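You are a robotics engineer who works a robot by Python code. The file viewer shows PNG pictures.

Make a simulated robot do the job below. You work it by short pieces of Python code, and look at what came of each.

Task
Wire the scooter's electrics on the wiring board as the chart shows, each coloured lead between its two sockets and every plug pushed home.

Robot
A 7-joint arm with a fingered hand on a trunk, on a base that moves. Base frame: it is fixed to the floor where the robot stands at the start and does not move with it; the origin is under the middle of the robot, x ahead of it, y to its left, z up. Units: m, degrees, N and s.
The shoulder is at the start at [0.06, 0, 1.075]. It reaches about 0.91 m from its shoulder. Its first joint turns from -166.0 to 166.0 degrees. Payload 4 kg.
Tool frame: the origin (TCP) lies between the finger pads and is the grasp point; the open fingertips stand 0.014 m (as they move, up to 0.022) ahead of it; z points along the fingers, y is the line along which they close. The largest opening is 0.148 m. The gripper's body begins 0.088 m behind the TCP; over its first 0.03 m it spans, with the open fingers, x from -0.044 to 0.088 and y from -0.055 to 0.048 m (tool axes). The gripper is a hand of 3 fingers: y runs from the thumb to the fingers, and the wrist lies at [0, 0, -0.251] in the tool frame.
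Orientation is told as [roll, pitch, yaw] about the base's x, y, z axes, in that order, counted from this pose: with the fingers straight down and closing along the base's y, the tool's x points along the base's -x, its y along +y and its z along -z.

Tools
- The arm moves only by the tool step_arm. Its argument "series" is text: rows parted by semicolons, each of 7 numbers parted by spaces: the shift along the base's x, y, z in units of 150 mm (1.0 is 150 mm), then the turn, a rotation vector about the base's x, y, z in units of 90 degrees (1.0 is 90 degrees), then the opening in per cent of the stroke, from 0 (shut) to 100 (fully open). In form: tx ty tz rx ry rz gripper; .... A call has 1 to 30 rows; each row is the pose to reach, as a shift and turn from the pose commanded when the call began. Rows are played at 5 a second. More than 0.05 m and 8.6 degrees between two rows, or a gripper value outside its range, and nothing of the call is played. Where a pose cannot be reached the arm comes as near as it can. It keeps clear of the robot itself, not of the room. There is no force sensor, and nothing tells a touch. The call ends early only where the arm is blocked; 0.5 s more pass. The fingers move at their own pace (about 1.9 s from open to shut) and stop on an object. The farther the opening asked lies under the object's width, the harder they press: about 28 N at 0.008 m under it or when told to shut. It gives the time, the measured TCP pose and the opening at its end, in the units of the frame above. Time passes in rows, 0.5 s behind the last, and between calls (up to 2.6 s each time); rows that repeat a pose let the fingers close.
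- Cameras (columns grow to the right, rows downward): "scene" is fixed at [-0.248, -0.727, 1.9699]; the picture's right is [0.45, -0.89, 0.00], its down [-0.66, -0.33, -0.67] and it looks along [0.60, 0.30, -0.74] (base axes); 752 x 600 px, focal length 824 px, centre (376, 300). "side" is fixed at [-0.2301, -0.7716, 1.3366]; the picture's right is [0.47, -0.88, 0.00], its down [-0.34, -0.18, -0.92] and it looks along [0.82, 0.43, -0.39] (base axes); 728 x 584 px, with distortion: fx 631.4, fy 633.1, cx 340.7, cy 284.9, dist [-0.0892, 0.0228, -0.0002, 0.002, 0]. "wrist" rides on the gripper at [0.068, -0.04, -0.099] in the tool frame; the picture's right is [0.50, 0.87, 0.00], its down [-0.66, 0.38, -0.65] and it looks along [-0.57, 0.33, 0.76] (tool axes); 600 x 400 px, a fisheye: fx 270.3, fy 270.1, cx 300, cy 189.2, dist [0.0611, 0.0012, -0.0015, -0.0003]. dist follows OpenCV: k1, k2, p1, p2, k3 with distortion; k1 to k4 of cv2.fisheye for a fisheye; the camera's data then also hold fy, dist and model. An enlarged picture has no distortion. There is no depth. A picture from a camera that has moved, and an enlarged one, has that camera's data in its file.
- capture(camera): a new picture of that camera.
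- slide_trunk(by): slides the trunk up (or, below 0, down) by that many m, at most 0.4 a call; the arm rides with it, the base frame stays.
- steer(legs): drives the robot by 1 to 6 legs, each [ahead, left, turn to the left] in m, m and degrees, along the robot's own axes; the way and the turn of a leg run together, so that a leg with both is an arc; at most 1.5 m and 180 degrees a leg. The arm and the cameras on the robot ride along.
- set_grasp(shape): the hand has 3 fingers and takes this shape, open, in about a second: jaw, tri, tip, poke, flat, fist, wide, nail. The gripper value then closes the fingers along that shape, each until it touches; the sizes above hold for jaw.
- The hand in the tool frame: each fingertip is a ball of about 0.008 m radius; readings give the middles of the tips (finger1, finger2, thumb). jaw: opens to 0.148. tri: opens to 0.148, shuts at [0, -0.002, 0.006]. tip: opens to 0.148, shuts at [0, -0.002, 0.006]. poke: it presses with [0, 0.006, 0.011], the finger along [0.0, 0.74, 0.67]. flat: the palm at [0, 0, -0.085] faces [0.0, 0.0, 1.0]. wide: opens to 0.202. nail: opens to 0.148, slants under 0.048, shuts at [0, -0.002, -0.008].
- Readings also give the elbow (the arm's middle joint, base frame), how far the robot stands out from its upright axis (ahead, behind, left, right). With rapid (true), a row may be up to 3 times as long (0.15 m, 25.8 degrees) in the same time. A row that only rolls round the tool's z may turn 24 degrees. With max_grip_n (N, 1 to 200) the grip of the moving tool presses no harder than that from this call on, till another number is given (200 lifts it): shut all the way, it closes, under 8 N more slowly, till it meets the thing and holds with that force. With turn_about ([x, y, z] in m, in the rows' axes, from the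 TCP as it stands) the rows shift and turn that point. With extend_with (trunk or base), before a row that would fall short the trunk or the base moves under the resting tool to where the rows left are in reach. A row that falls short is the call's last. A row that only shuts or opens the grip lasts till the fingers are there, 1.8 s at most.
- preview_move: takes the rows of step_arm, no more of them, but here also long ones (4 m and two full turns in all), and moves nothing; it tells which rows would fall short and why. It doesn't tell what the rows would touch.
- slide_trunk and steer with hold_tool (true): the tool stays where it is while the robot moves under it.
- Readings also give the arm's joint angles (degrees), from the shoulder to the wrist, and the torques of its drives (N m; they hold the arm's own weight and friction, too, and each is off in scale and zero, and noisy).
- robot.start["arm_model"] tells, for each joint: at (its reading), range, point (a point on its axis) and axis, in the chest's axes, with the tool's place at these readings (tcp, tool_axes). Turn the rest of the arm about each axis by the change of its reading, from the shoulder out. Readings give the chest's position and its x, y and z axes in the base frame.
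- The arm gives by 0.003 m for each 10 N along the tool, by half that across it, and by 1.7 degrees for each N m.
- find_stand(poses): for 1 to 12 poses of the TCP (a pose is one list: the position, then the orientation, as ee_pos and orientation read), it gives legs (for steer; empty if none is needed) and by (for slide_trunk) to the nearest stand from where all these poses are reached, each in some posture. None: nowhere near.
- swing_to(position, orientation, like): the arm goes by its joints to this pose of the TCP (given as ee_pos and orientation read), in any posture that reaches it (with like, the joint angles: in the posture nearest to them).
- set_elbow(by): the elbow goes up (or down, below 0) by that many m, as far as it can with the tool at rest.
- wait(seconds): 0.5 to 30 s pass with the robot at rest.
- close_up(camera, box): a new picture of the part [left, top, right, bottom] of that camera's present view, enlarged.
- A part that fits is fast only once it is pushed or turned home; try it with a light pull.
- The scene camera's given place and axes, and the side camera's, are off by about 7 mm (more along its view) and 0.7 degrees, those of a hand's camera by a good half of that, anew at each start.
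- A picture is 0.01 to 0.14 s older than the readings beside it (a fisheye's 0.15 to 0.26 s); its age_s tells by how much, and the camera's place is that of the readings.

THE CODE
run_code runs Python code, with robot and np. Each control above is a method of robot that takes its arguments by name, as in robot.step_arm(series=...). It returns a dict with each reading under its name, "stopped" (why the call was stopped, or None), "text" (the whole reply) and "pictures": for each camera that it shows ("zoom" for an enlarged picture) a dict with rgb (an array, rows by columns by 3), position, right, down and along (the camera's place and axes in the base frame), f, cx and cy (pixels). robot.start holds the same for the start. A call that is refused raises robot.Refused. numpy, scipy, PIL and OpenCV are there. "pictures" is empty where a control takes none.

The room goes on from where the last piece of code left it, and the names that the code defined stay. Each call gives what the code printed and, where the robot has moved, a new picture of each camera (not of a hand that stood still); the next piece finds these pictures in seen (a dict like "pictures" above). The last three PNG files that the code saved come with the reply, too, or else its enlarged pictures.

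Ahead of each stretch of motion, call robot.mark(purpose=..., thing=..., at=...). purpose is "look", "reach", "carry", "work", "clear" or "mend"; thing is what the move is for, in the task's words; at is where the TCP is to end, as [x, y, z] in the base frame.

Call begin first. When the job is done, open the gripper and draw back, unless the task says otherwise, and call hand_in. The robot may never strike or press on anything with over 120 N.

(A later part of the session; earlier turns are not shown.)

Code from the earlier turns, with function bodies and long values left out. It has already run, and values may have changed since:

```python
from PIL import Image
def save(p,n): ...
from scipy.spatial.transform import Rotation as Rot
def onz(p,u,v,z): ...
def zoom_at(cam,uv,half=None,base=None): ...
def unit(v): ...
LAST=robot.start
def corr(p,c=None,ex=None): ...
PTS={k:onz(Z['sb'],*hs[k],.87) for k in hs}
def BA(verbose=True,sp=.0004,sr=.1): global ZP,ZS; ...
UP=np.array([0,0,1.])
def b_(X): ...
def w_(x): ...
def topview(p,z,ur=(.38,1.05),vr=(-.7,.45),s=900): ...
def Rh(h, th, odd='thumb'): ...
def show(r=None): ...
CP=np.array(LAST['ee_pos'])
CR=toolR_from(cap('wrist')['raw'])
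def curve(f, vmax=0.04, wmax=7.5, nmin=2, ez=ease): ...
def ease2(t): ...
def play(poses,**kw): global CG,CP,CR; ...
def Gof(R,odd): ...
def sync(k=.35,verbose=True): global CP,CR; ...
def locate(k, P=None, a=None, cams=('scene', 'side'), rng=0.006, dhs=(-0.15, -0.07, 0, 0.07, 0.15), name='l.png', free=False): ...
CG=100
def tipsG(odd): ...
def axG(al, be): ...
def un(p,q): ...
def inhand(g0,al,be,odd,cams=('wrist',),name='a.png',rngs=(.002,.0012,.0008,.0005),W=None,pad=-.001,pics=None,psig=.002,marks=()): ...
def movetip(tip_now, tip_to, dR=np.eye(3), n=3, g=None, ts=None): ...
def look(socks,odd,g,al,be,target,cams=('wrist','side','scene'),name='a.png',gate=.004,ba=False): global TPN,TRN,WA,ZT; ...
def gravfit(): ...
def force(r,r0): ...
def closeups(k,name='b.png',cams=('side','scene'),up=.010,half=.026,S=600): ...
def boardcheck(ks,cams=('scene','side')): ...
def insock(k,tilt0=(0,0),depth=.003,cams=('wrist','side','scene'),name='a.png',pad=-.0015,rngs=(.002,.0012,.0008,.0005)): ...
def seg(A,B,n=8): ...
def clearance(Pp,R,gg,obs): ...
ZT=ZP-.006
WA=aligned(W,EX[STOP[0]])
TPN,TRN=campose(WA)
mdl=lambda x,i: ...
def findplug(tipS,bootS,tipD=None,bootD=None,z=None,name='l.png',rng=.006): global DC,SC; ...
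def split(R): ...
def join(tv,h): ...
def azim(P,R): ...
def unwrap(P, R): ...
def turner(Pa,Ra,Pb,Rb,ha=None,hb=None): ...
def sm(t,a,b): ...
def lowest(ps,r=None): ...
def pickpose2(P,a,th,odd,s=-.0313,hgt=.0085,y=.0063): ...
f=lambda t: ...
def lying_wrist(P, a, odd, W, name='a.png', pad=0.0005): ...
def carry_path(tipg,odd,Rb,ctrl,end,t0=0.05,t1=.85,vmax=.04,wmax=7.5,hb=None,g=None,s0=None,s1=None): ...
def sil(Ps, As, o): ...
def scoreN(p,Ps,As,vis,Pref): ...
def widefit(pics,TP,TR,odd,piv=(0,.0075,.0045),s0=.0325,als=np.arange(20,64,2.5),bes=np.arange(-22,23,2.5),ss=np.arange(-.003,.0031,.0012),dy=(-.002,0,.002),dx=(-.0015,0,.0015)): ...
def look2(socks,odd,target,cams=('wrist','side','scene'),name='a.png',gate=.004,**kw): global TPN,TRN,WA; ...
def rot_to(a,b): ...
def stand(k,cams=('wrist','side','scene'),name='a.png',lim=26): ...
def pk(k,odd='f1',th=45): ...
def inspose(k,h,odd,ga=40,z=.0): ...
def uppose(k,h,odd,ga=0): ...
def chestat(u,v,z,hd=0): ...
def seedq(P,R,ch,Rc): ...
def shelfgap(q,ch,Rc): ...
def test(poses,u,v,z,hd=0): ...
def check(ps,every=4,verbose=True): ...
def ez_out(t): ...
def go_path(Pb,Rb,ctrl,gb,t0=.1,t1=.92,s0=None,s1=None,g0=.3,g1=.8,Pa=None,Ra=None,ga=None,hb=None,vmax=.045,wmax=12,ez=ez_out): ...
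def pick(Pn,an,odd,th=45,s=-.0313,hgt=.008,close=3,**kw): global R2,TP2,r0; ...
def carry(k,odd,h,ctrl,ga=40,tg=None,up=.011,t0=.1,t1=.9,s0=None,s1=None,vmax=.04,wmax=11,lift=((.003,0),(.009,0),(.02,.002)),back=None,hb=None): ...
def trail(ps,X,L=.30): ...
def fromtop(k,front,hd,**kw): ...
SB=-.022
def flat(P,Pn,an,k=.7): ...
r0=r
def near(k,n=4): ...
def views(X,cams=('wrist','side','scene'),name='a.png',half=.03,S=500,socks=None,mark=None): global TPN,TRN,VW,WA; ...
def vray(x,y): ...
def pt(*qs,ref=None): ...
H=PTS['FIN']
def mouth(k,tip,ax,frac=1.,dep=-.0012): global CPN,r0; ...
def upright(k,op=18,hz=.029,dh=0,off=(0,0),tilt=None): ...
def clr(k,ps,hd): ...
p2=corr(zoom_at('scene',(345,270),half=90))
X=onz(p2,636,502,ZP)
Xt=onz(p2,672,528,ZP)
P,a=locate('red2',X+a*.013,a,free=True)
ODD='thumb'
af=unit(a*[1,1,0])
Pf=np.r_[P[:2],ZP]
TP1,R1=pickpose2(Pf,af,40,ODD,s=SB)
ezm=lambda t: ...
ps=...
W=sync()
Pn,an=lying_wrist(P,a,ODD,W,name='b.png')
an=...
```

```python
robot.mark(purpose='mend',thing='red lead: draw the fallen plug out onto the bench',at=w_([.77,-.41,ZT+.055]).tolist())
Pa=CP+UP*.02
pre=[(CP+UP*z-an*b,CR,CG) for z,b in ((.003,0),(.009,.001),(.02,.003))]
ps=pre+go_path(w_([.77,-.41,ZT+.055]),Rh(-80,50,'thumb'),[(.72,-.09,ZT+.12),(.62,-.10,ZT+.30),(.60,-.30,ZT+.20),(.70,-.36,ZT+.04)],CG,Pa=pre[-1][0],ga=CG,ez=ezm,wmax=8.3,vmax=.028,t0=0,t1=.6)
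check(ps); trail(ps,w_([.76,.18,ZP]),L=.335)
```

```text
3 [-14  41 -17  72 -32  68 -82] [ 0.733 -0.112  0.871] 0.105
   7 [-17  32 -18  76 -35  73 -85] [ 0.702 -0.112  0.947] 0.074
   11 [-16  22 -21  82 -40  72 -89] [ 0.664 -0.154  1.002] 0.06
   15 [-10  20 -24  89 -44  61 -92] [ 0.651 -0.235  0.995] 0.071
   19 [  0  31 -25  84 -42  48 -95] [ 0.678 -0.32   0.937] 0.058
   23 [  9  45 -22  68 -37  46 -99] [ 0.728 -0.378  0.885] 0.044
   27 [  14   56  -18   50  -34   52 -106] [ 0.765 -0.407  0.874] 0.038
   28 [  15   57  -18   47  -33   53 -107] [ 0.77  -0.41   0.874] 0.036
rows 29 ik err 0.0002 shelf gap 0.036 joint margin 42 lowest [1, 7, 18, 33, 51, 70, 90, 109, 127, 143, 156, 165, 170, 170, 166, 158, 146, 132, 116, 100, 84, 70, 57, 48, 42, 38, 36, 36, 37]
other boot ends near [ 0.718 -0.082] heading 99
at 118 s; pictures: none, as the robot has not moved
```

```python
ps=pre+go_path(w_([.77,-.45,ZT+.052]),Rh(-80,52,'thumb'),[(.72,-.09,ZT+.12),(.62,-.10,ZT+.30),(.60,-.32,ZT+.20),(.70,-.39,ZT+.03)],CG,Pa=pre[-1][0],ga=CG,ez=ezm,wmax=8.3,vmax=.03,t0=0,t1=.6)
check(ps,verbose=False); trail(ps,w_([.76,.18,ZP]),L=.335)
r=play(ps); show(); print(tipsG(ODD))
views(CP+CR@[0,-.005,.015],half=.034)
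```

```text
rows 29 ik err 0.0002 shelf gap 0.046 joint margin 38 lowest [1, 7, 18, 33, 51, 70, 90, 109, 127, 143, 156, 165, 169, 169, 164, 155, 143, 128, 112, 95, 79, 64, 52, 43, 37, 33, 32, 33, 34]
other boot ends near [ 0.716 -0.122] heading 99
t 124.3 tcp(b) [ 0.7701 -0.4491  0.8713] ori [-51.7, -0.1, -6.0] open 0.0117 q [20.0, 61.5, -15.3, 39.0, -35.1, 53.4, -109.1] elbow [ 0.4483 -0.1007  1.0459] chest [0.0998 0.0142 0.9151]
tips [ 11.9   6.6   5.6 -11.2   4.7   5.3   0.   -9.1   4.2] tau [-0.42, -30.55, -2.25, -5.42, -0.63, -0.31, -0.04]
[[11.9, 6.6, 5.6], [-11.2, 4.7, 5.3], [0.0, -9.1, 4.2]]
at 124 s; pictures: scene, wrist, side, a.png
```

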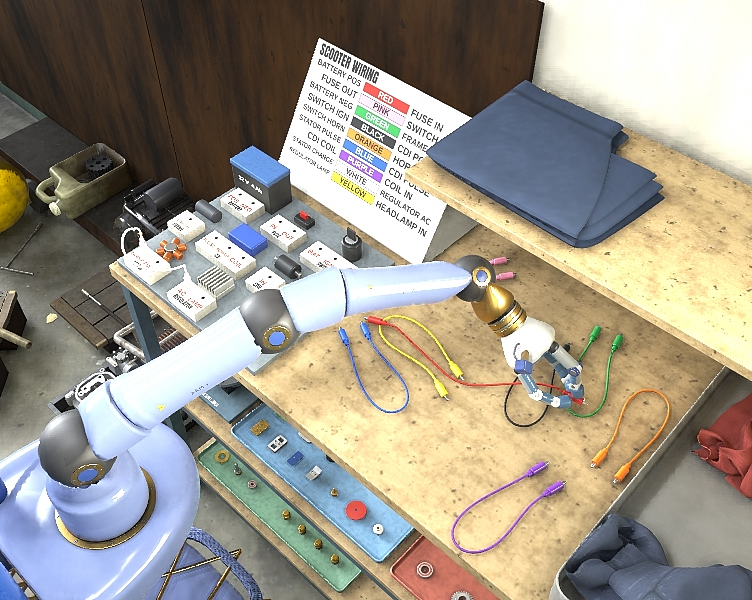

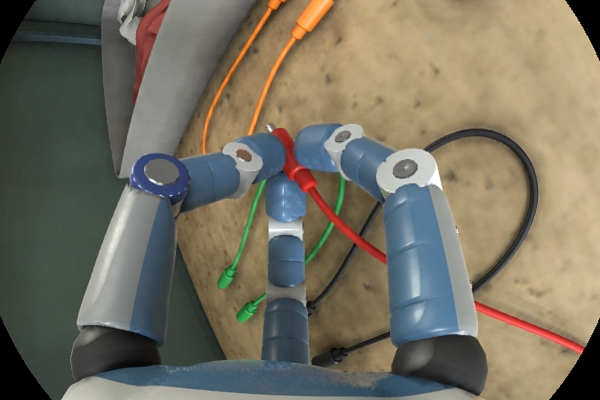

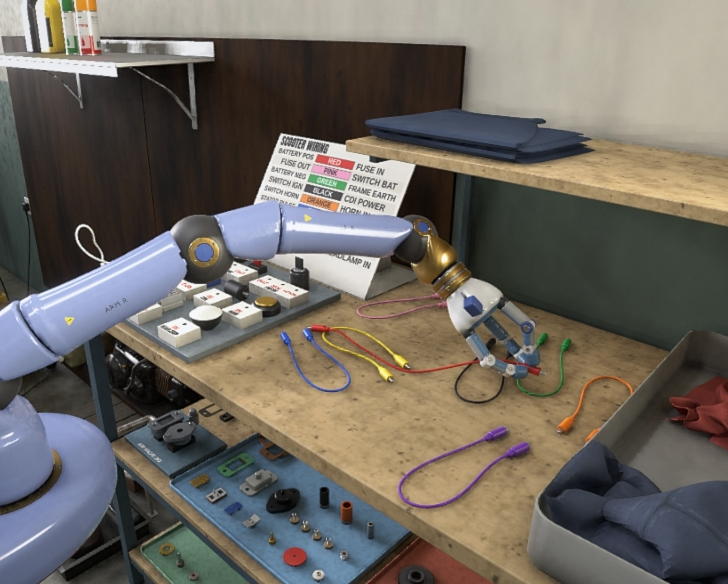

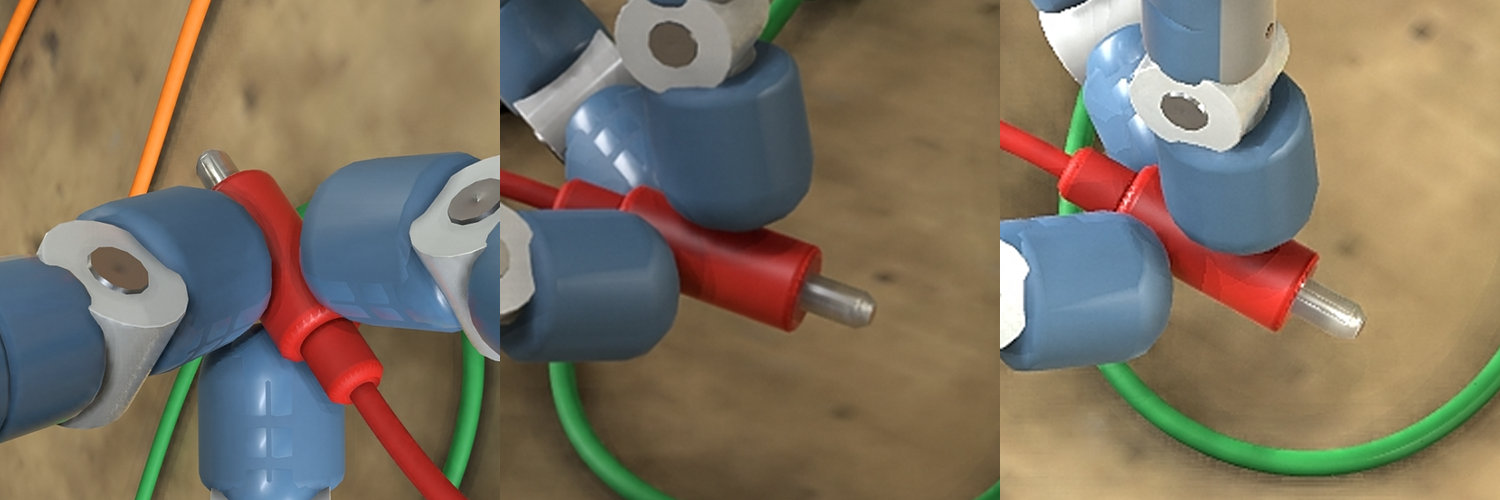

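```python
def inG(tip,top):
    G=Gof(TRN,ODD); t=G.T@(tip-TPN); a=G.T@unit(tip-top); al=np.degrees(np.arctan2(-a[1],a[2])); print('tip in hand',np.round(t*1000,1),'alpha',round(al,1),'beta',round(np.degrees(np.arcsin(a[0])),1),'len',round(np.linalg.norm(tip-top)*1000,1)); return t,al
tip=pt((213,167),(858,308),(1346,320)); top=pt((360,383),(565,195),(1073,170)); tg,al=inG(tip,top)
ps=carry('FIN',ODD,-200,[(.72,-.42,ZT+.10),(.52,-.35,ZT+.20),(.50,-.02,ZT+.22),(.64,.18,ZS+.10)],ga=min(44,al),tg=tg,lift=(),t0=.1,t1=.85,s0=.15,s1=.85,up=.011,wmax=8.3,vmax=.045)
check(ps); trail(ps,w_([.716,-.122,ZP]))
```

```text
point [ 773.8 -480.2  863.1] miss [0.2 0.3 0.3]
point [ 766.8 -439.7  866.7] miss [0.5 0.3 0.2]
tip in hand [  1.4 -11.8  29.2] alpha 33.3 beta 0.2 len 41.2
   3 [  14   44  -19   66  -39   45 -103] [ 0.717 -0.418  0.909] 0.039
   7 [  5  21 -23  92 -38  42 -85] [ 0.64  -0.332  0.956] 0.103
   11 [-11   1 -20 108 -40  53 -47] [ 0.589 -0.184  0.988] 0.148
   15 [-22   0  -9 107 -36  62  -3] [ 0.597 -0.012  0.989] 0.186
   19 [-29  11  -4  96 -33  60  35] [0.649 0.123 0.968] 0.249
   23 [-32  21  -5  88 -29  52  61] [0.703 0.191 0.941] 0.287
   27 [-32  27  -5  83 -29  51  63] [0.729 0.21  0.915] 0.305
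   30 [-33  28  -5  84 -30  49  64] [0.732 0.211 0.899] 0.311
rows 31 ik err 0.0002 shelf gap 0.035 joint margin 38 lowest [42, 51, 61, 72, 84, 95, 106, 116, 125, 134, 141, 146, 150, 152, 152, 150, 147, 143, 137, 130, 122, 115, 108, 101, 94, 88, 81, 75, 69, 63, 59]
other boot ends near [ 0.712 -0.079] heading -94
at 124 s; pictures: none, as the robot has not moved
```

```python
ps=carry('FIN',ODD,-205,[(.71,-.42,ZT+.09),(.52,-.35,ZT+.20),(.52,-.02,ZT+.22),(.67,.18,ZS+.10)],ga=35,tg=tg,lift=(),t0=.1,t1=.85,s0=.15,s1=.85,up=.010,wmax=8.5,vmax=.048)
check(ps,verbose=False)
robot.mark(purpose='carry',thing='red lead, first plug to FUSE IN',at=ps[-1][0].tolist())
r=play(ps); show(); print(tipsG(ODD))
views(H+UP*.022,half=.034,socks=near('FIN'),mark=H)
```

```text
rows 30 ik err 0.0002 shelf gap 0.04 joint margin 39 lowest [41, 49, 59, 70, 82, 93, 105, 115, 124, 133, 140, 145, 149, 151, 150, 148, 144, 139, 131, 124, 116, 109, 102, 94, 87, 81, 74, 68, 62, 58]
t 130.7 tcp(b) [0.7321 0.211  0.8989] ori [34.9, -0.3, -131.1] open 0.0114 q [-37.3, 30.0, -10.2, 81.8, -29.8, 51.1, 69.7] elbow [0.3242 0.13   1.1893] chest [0.0999 0.0143 0.9147]
tips [ 11.9   6.6   5.6 -11.2   4.7   5.3   0.   -9.1   4.2] tau [-0.19, -22.43, -1.21, -5.31, -0.38, -0.24, -0.02]
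[[11.9, 6.6, 5.6], [-11.2, 4.7, 5.3], [0.0, -9.1, 4.2]]
FIN 1.3 ok; FOUT -; SBAT 2.4 ok;
at 131 s; pictures: scene, wrist, side, a.png
```

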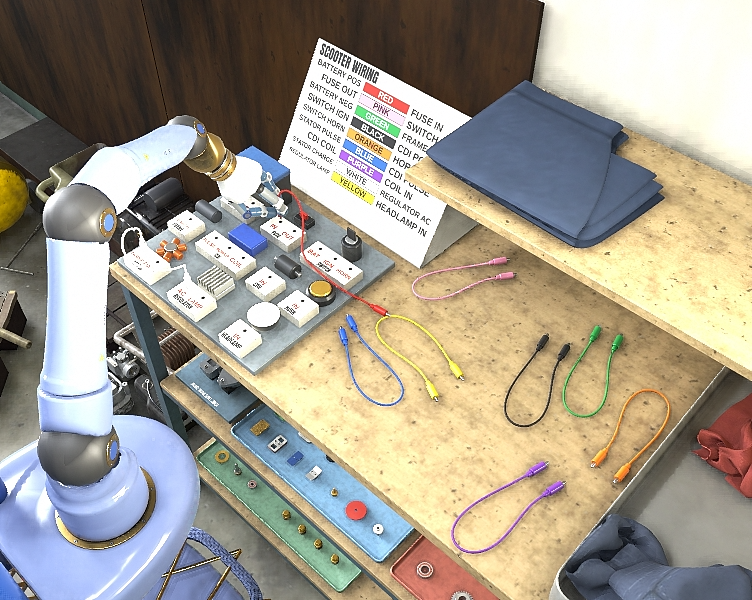

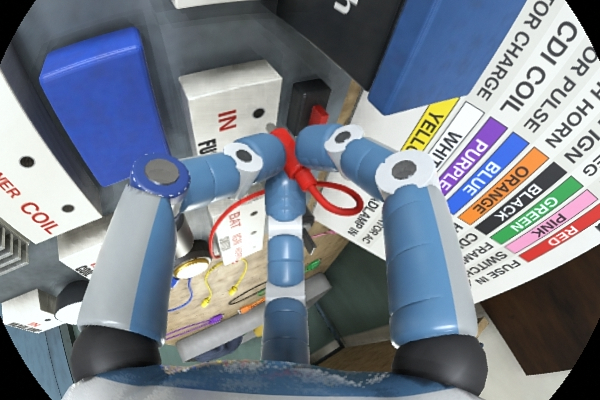

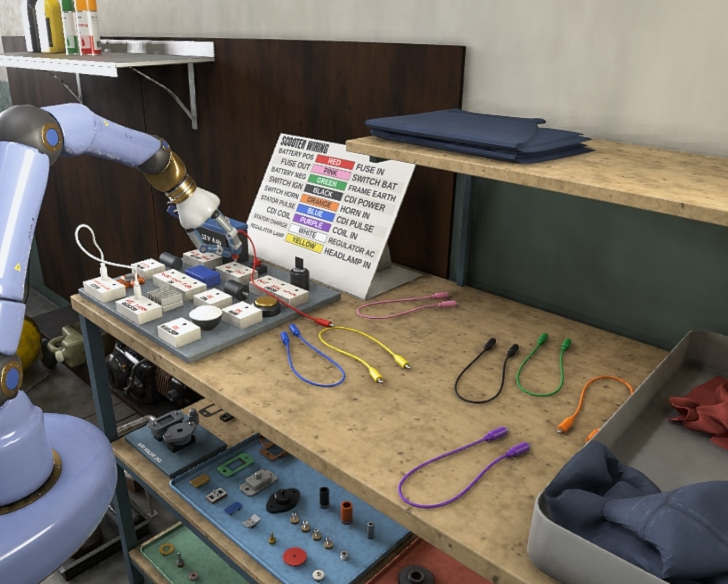

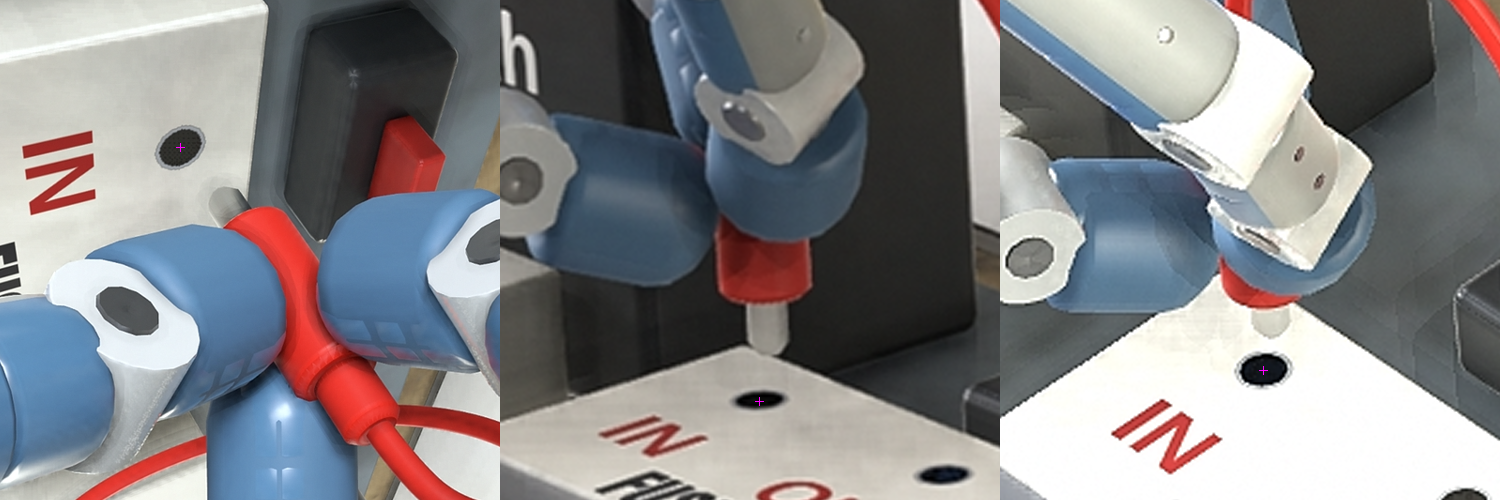

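```python
tip=pt((226,203),(768,337),(1271,321),ref=H); ax=Gof(TRN,ODD)@axG(np.radians(33.3),0); print(b_(ax))
robot.mark(purpose='work',thing='push the red plug home in FUSE IN',at=(CP-UP*.017).tolist())
mouth('FIN',tip,ax,dep=-.0018)
views(H+UP*.02,half=.032,mark=H)
```

```text
point [ 1.3 -1.9 10. ] miss [1.2 0.7 0.5]
[ 0.0244 -0.0158 -0.9996]
F [-0.3 -0.2  3.7] tips [[11.9, 6.6, 5.6], [-10.0, 6.8, 5.6], [0.0, -9.1, 4.2]] lag [1.1 0.6 2.7]
at 132 s; pictures: scene, wrist, side, a.png
```

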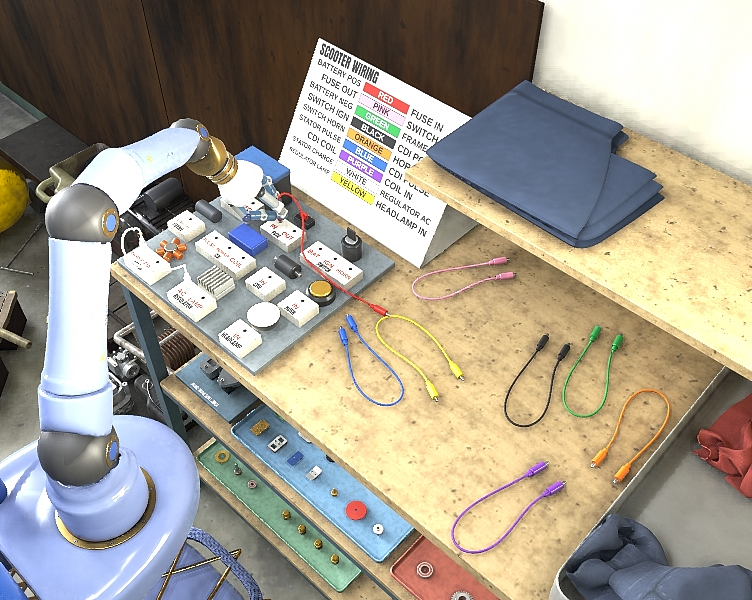

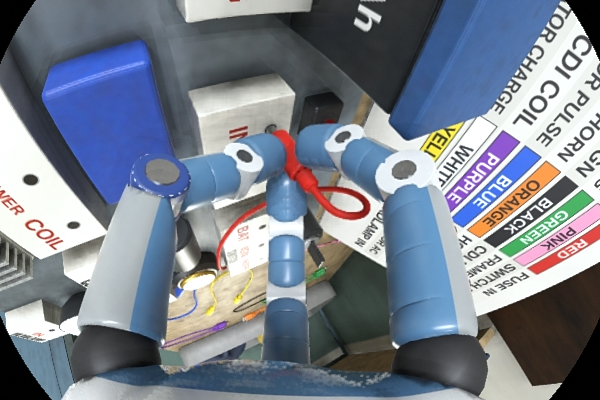

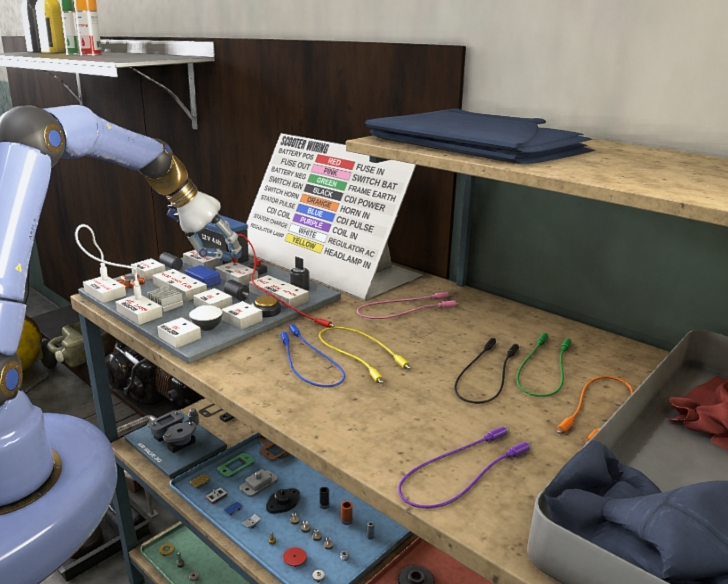

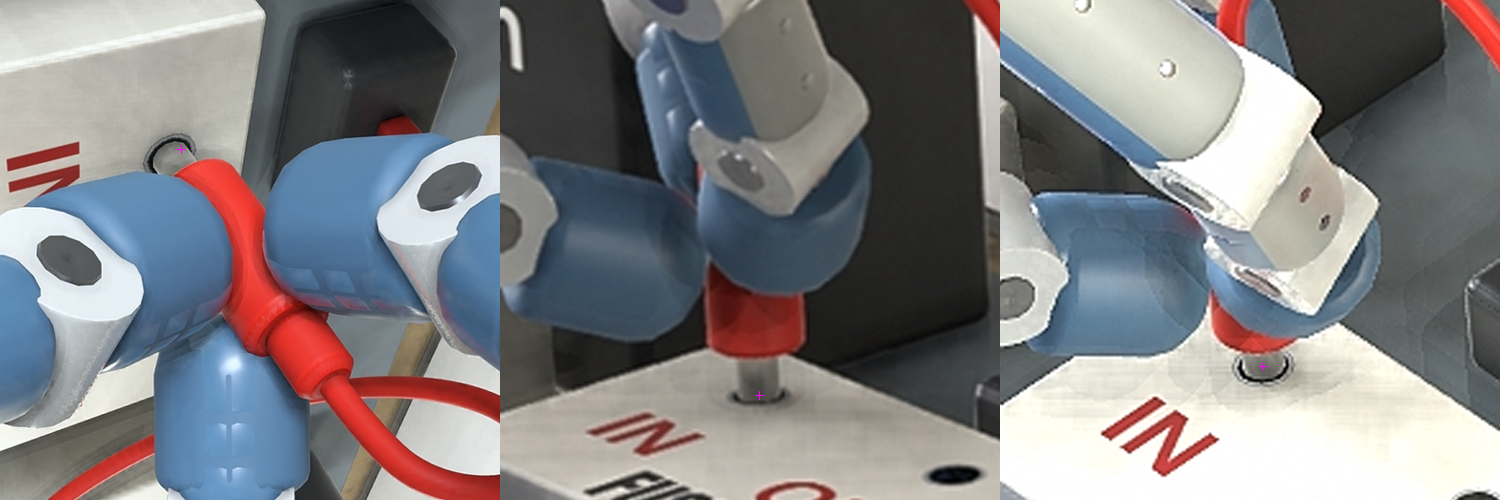

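```python
def rollup(deg,shift=0.,dz=0.,g=0,n=3,piv=(0,.0045,.0055)):
    G=Gof(CR,ODD); C=CP+G@np.array(piv); tv,h=split(CR); axr=-unit(tv); dv=unit(CR[:,2]*[1,1,0]); out=[]
    for t in [ease2(t) for t in np.linspace(0,1,n+1)[1:]]:
        dR=Rot.from_rotvec(axr*np.radians(deg*t)).as_matrix(); out.append((C+dR@(CP-C)+dv*shift*t+UP*dz*t,dR@CR,g))
    return out
rq=LAST
ps=rollup(21,.0012,0,0,3); r=play(ps,max_grip_n=15); print('F',force(r,r0),'tips',tipsG(ODD),'lag',np.round(b_(np.array(r['ee_pos'])-CP)*1000,1))
views(H+UP*.02,half=.032,mark=H)
```

```text
F [ 3.3 -1.9 -0.3] tips [[12.2, 5.5, 4.0], [-10.2, 4.3, 4.0], [-0.1, -6.0, 1.8]] lag [ 0.7 -0.2  2. ]
at 133 s; pictures: scene, wrist, side, a.png
```

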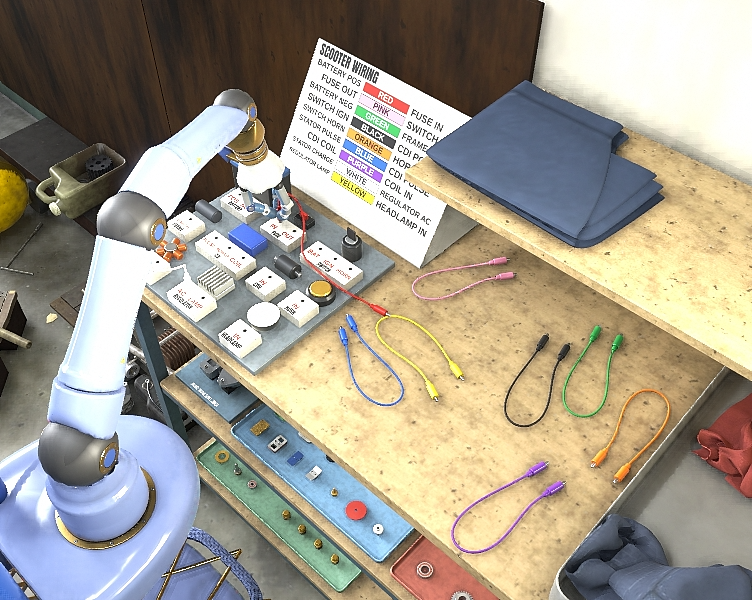

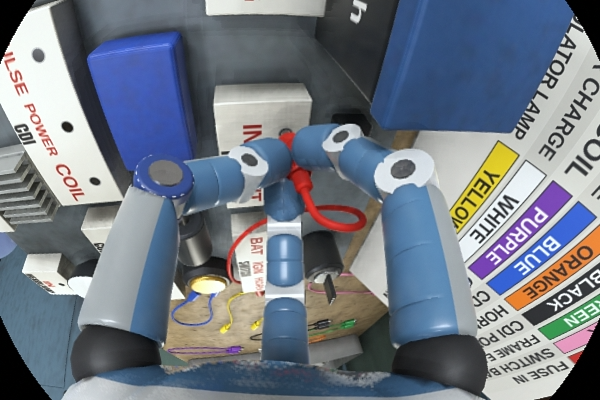

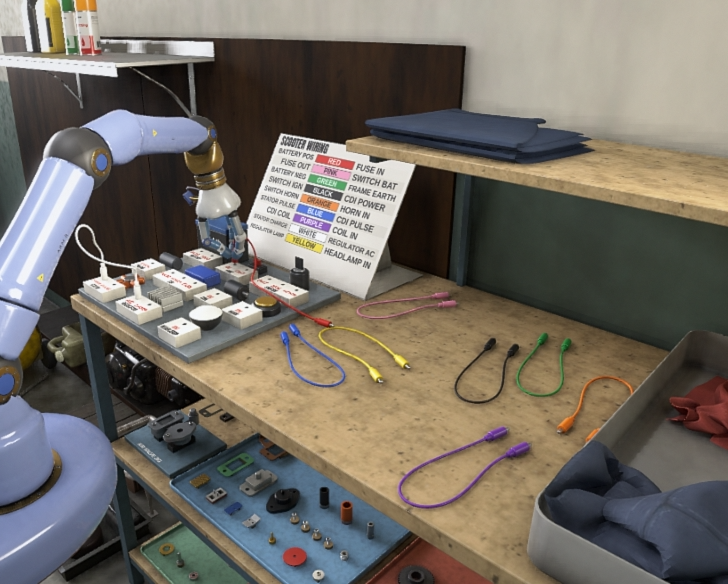

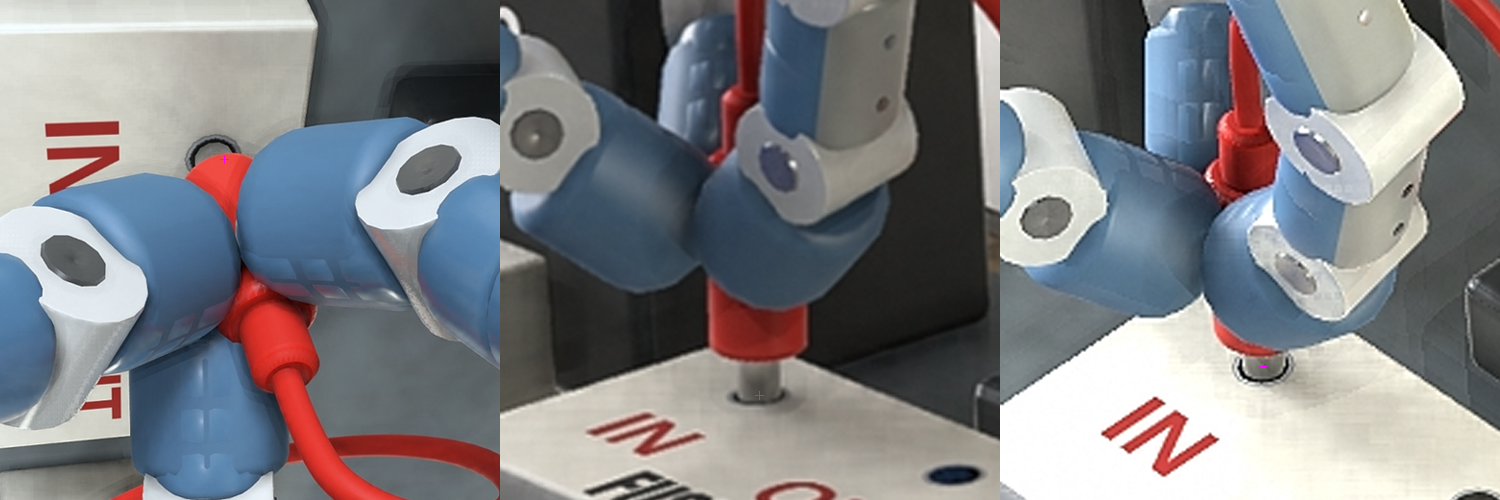

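```python
rq=LAST; P0=CP.copy()
r=play([(P0-UP*.002,CR,0),(P0-UP*.005,CR,0)],max_grip_n=22); print('F',force(r,rq),'tips',tipsG(ODD),'lag',np.round(b_(np.array(r['ee_pos'])-CP)*1000,1))
views(H+UP*.02,half=.032,mark=H)
```

```text
F [-1.3 -0.6  6. ] tips [[10.7, 5.0, 3.3], [-10.0, 2.3, 4.0], [-0.4, -3.3, 1.3]] lag [ 0.2 -1.   4.8]
at 134 s; pictures: scene, wrist, side, a.png
```

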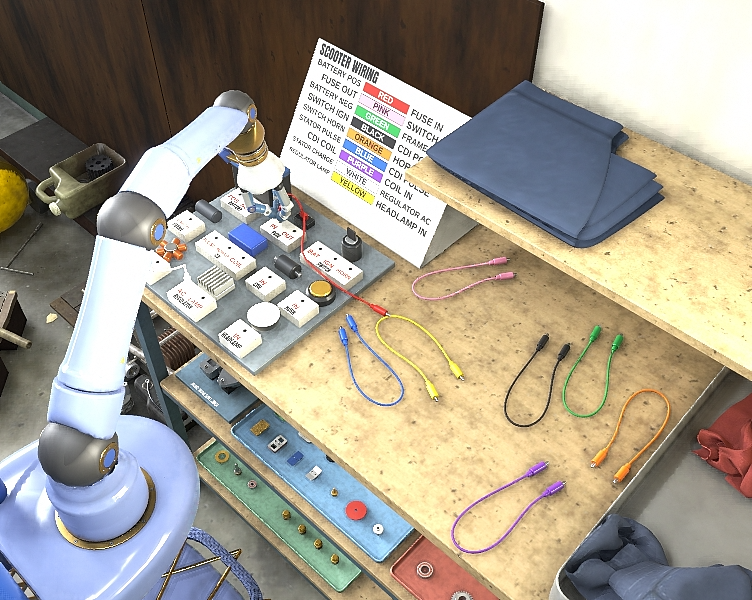

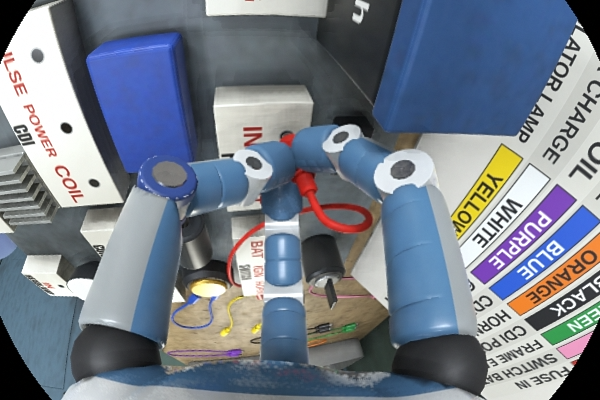

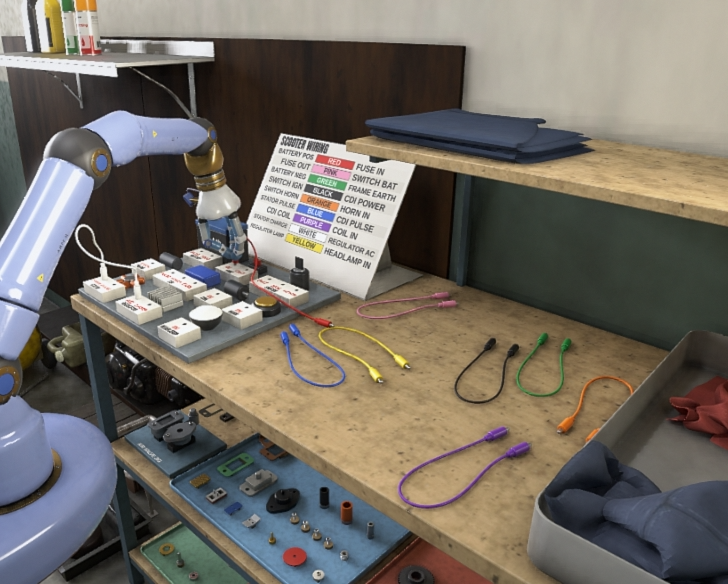

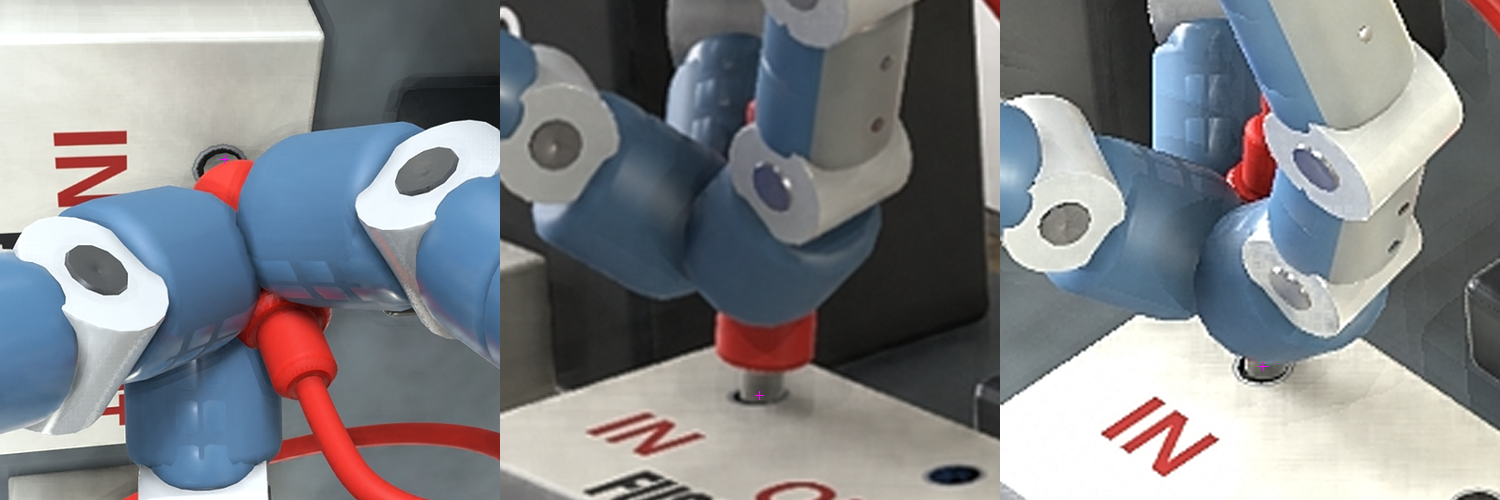

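```python
P0=CP.copy(); dv=unit(CR[:,2]*[1,1,0])
r=play([(P0-UP*.003-dv*.0012,CR,0),(P0-UP*.0065-dv*.0018,CR,0)],max_grip_n=20); print('F',force(r,rq),'tips',tipsG(ODD),'lag',np.round(b_(np.array(r['ee_pos'])-CP)*1000,1))
views(H+UP*.02,half=.032,mark=H)
```

```text
F [-3.8  2.3 -1.3] tips [[11.5, 2.8, 6.0], [-10.7, 4.6, 5.5], [-0.8, -7.9, 5.9]] lag [-2.   0.   0.5]
at 135 s; pictures: scene, wrist, side, a.png
```

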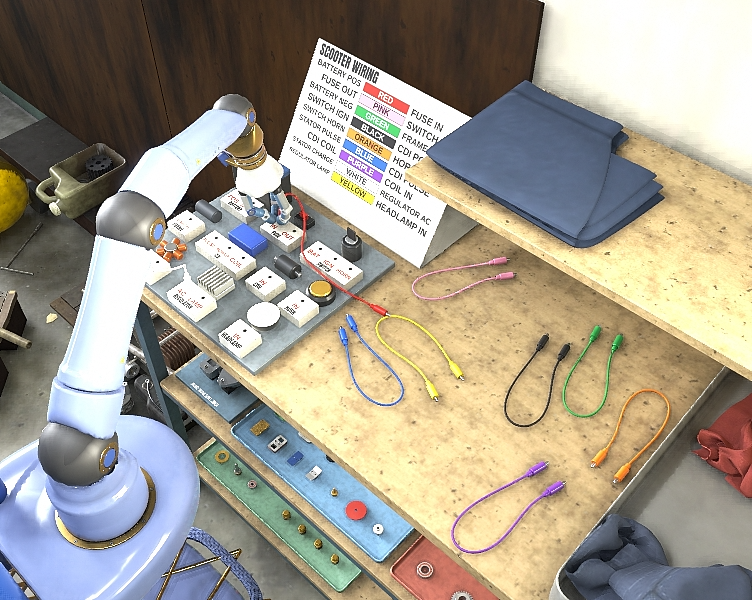

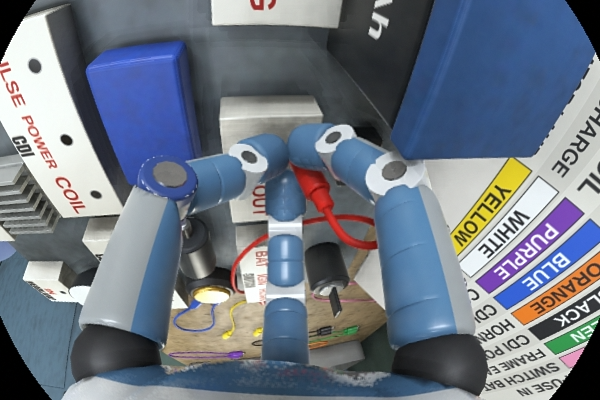

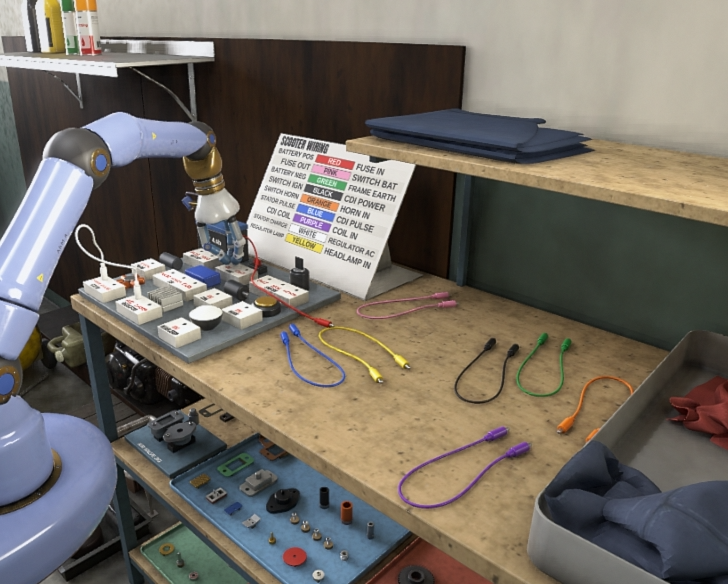

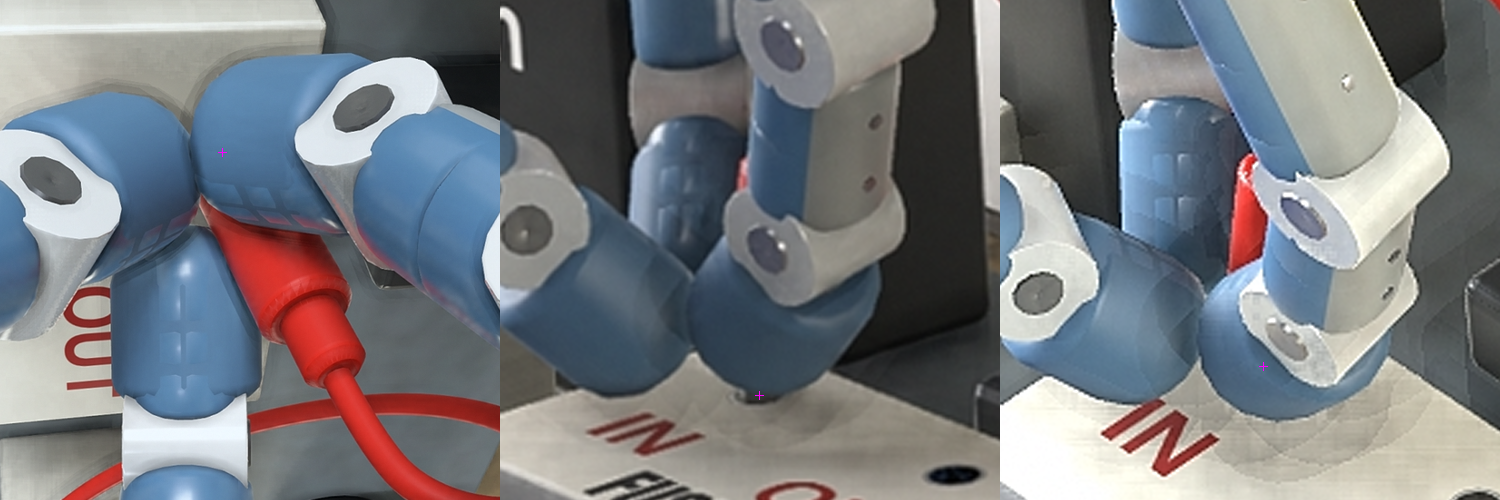

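```python
views(H+UP*.016,half=.027,S=600,mark=H,socks=['CCOIL','CPOWER','CPULSE'])
print(b_(TPN-H)*1000,[np.round(b_(TPN+TRN@t-H)*1000,1) for t in LAST['fingertips']])
```

```text
CCOIL 0.7 ok; CPOWER 0.6 ok; CPULSE 0.7 NO; 
[-7.4208  4.1516 21.4724] [array([ 1.1, 12.9, 16.2]), array([-6.8, -7.9, 17. ]), array([-13.6,   6.2,  14.1])]
at 135 s; pictures: a.png
```

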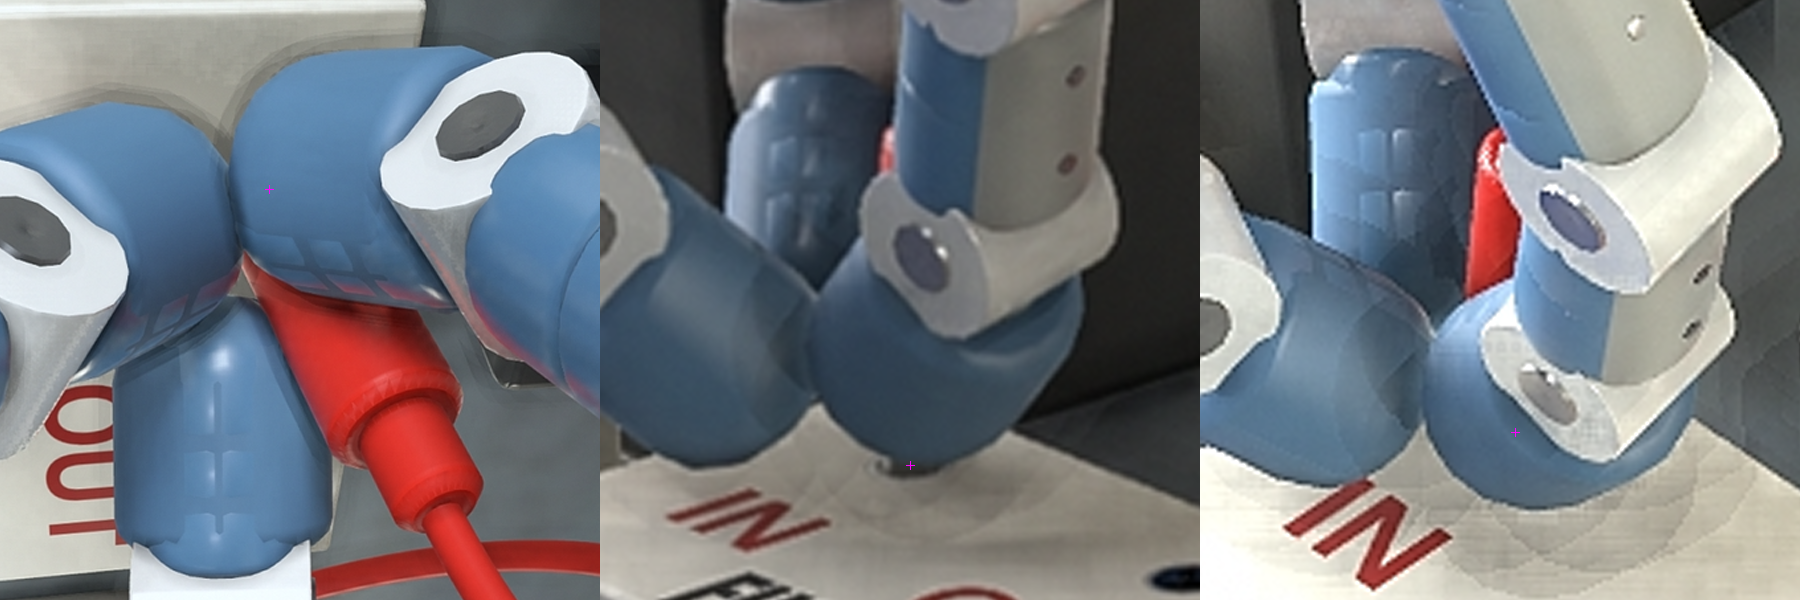

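```python
def ontop(q,k,L=.0415):
    o,d=vray(*q); w=o-PTS[k]; b=w@d; disc=b*b-(w@w-L*L); X=o+d*(-b-np.sqrt(max(disc,0))); v=b_(X-PTS[k]); print('top',np.round(v*1000,1),'lean',np.round(np.degrees(np.arctan(v[:2]/v[2])),1)); return X
for L in (.039,.0415): X=ontop((440,497),'FIN',L)
d=b_(X-H)
P,a,x=insock('FIN',(-d[0]/d[2],-d[1]/d[2]),.0025,rngs=(.0015,.0008,.0005))
```

```text
top [ 7.7 -2.3 38.2] lean [11.4 -3.4]
top [ 6.3  1.3 41. ] lean [8.8 1.8]
FIN pin points (u,v) deg [-9.2  0.6] depth mm 2.2 off [-0.2  0.2 -0.1 -0.3 -0.6] 0.05 [46, 1, 5]
at 135 s; pictures: a.png
```

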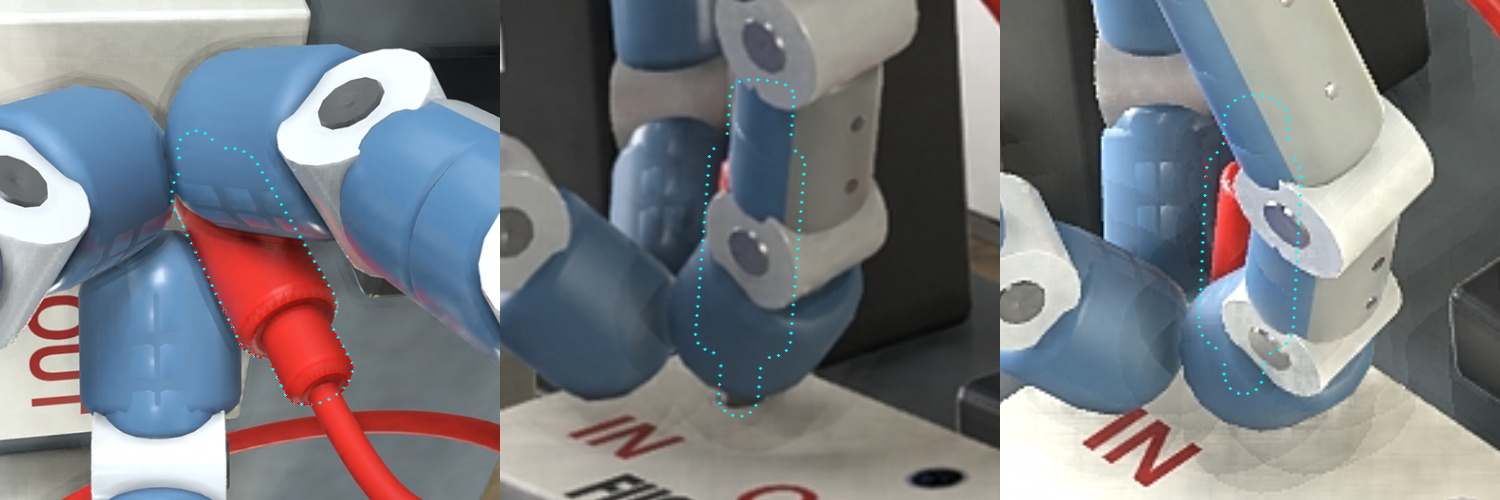

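```python
def upright(k,op=18,hz=.029,dh=0,off=(0,0),tilt=None):
    Pa,Ra=CP.copy(),CR.copy(); tv,h=unwrap(Pa,Ra); Rb=join(np.zeros(3) if tilt is None else tilt,h+dh); Pb=PTS[k]+UP*(hz-.0055)-Rb[:,2]*.0055+w_([off[0],off[1],0])
    T=turner(Pa,Ra,Pb,Rb,ha=h,hb=h+dh)
    f=lambda t:(Pa+(Pb-Pa)*t,T(t,t*t),op)
    return curve(f,.02,8.5,ez=ease2)
def letgo(op=18):
    r=play([(CP,CR,op)]); print('open',r['opening'],tipsG(ODD)); return r
ps=upright('FIN',dh=-15,off=(.004,-.001)); clr('FIN',ps,-10); check(ps,verbose=False)
r=letgo(18)
if r['opening']>.023:
    r=play(ps); show()
views(H+UP*.02,half=.032,mark=H)
```

```text
[5, 5, 3]
[3, 4, 6]
above block [4, 10, 14]
rows 3 ik err 0.0001 shelf gap 0.242 joint margin 22 lowest [42, 47, 51]
open 0.0265 [[17.5, 10.6, 5.0], [-18.9, 11.1, 6.0], [-0.7, -20.9, 6.1]]
t 137.6 tcp(b) [0.7417 0.2091 0.8868] ori [0.0, -0.1, -145.7] open 0.0258 q [-18.3, 53.7, 0.7, 33.2, -0.6, 93.2, 58.5] elbow [0.4397 0.1057 1.0832] chest [0.0999 0.0143 0.9147]
tips [ 18.5   9.9   6.1 -19.1   9.6   6.4  -0.7 -20.9   6.1] tau [-0.38, -27.81, 0.07, -5.19, 0.0, 0.12, -0.04]
at 138 s; pictures: scene, wrist, side, a.png
```

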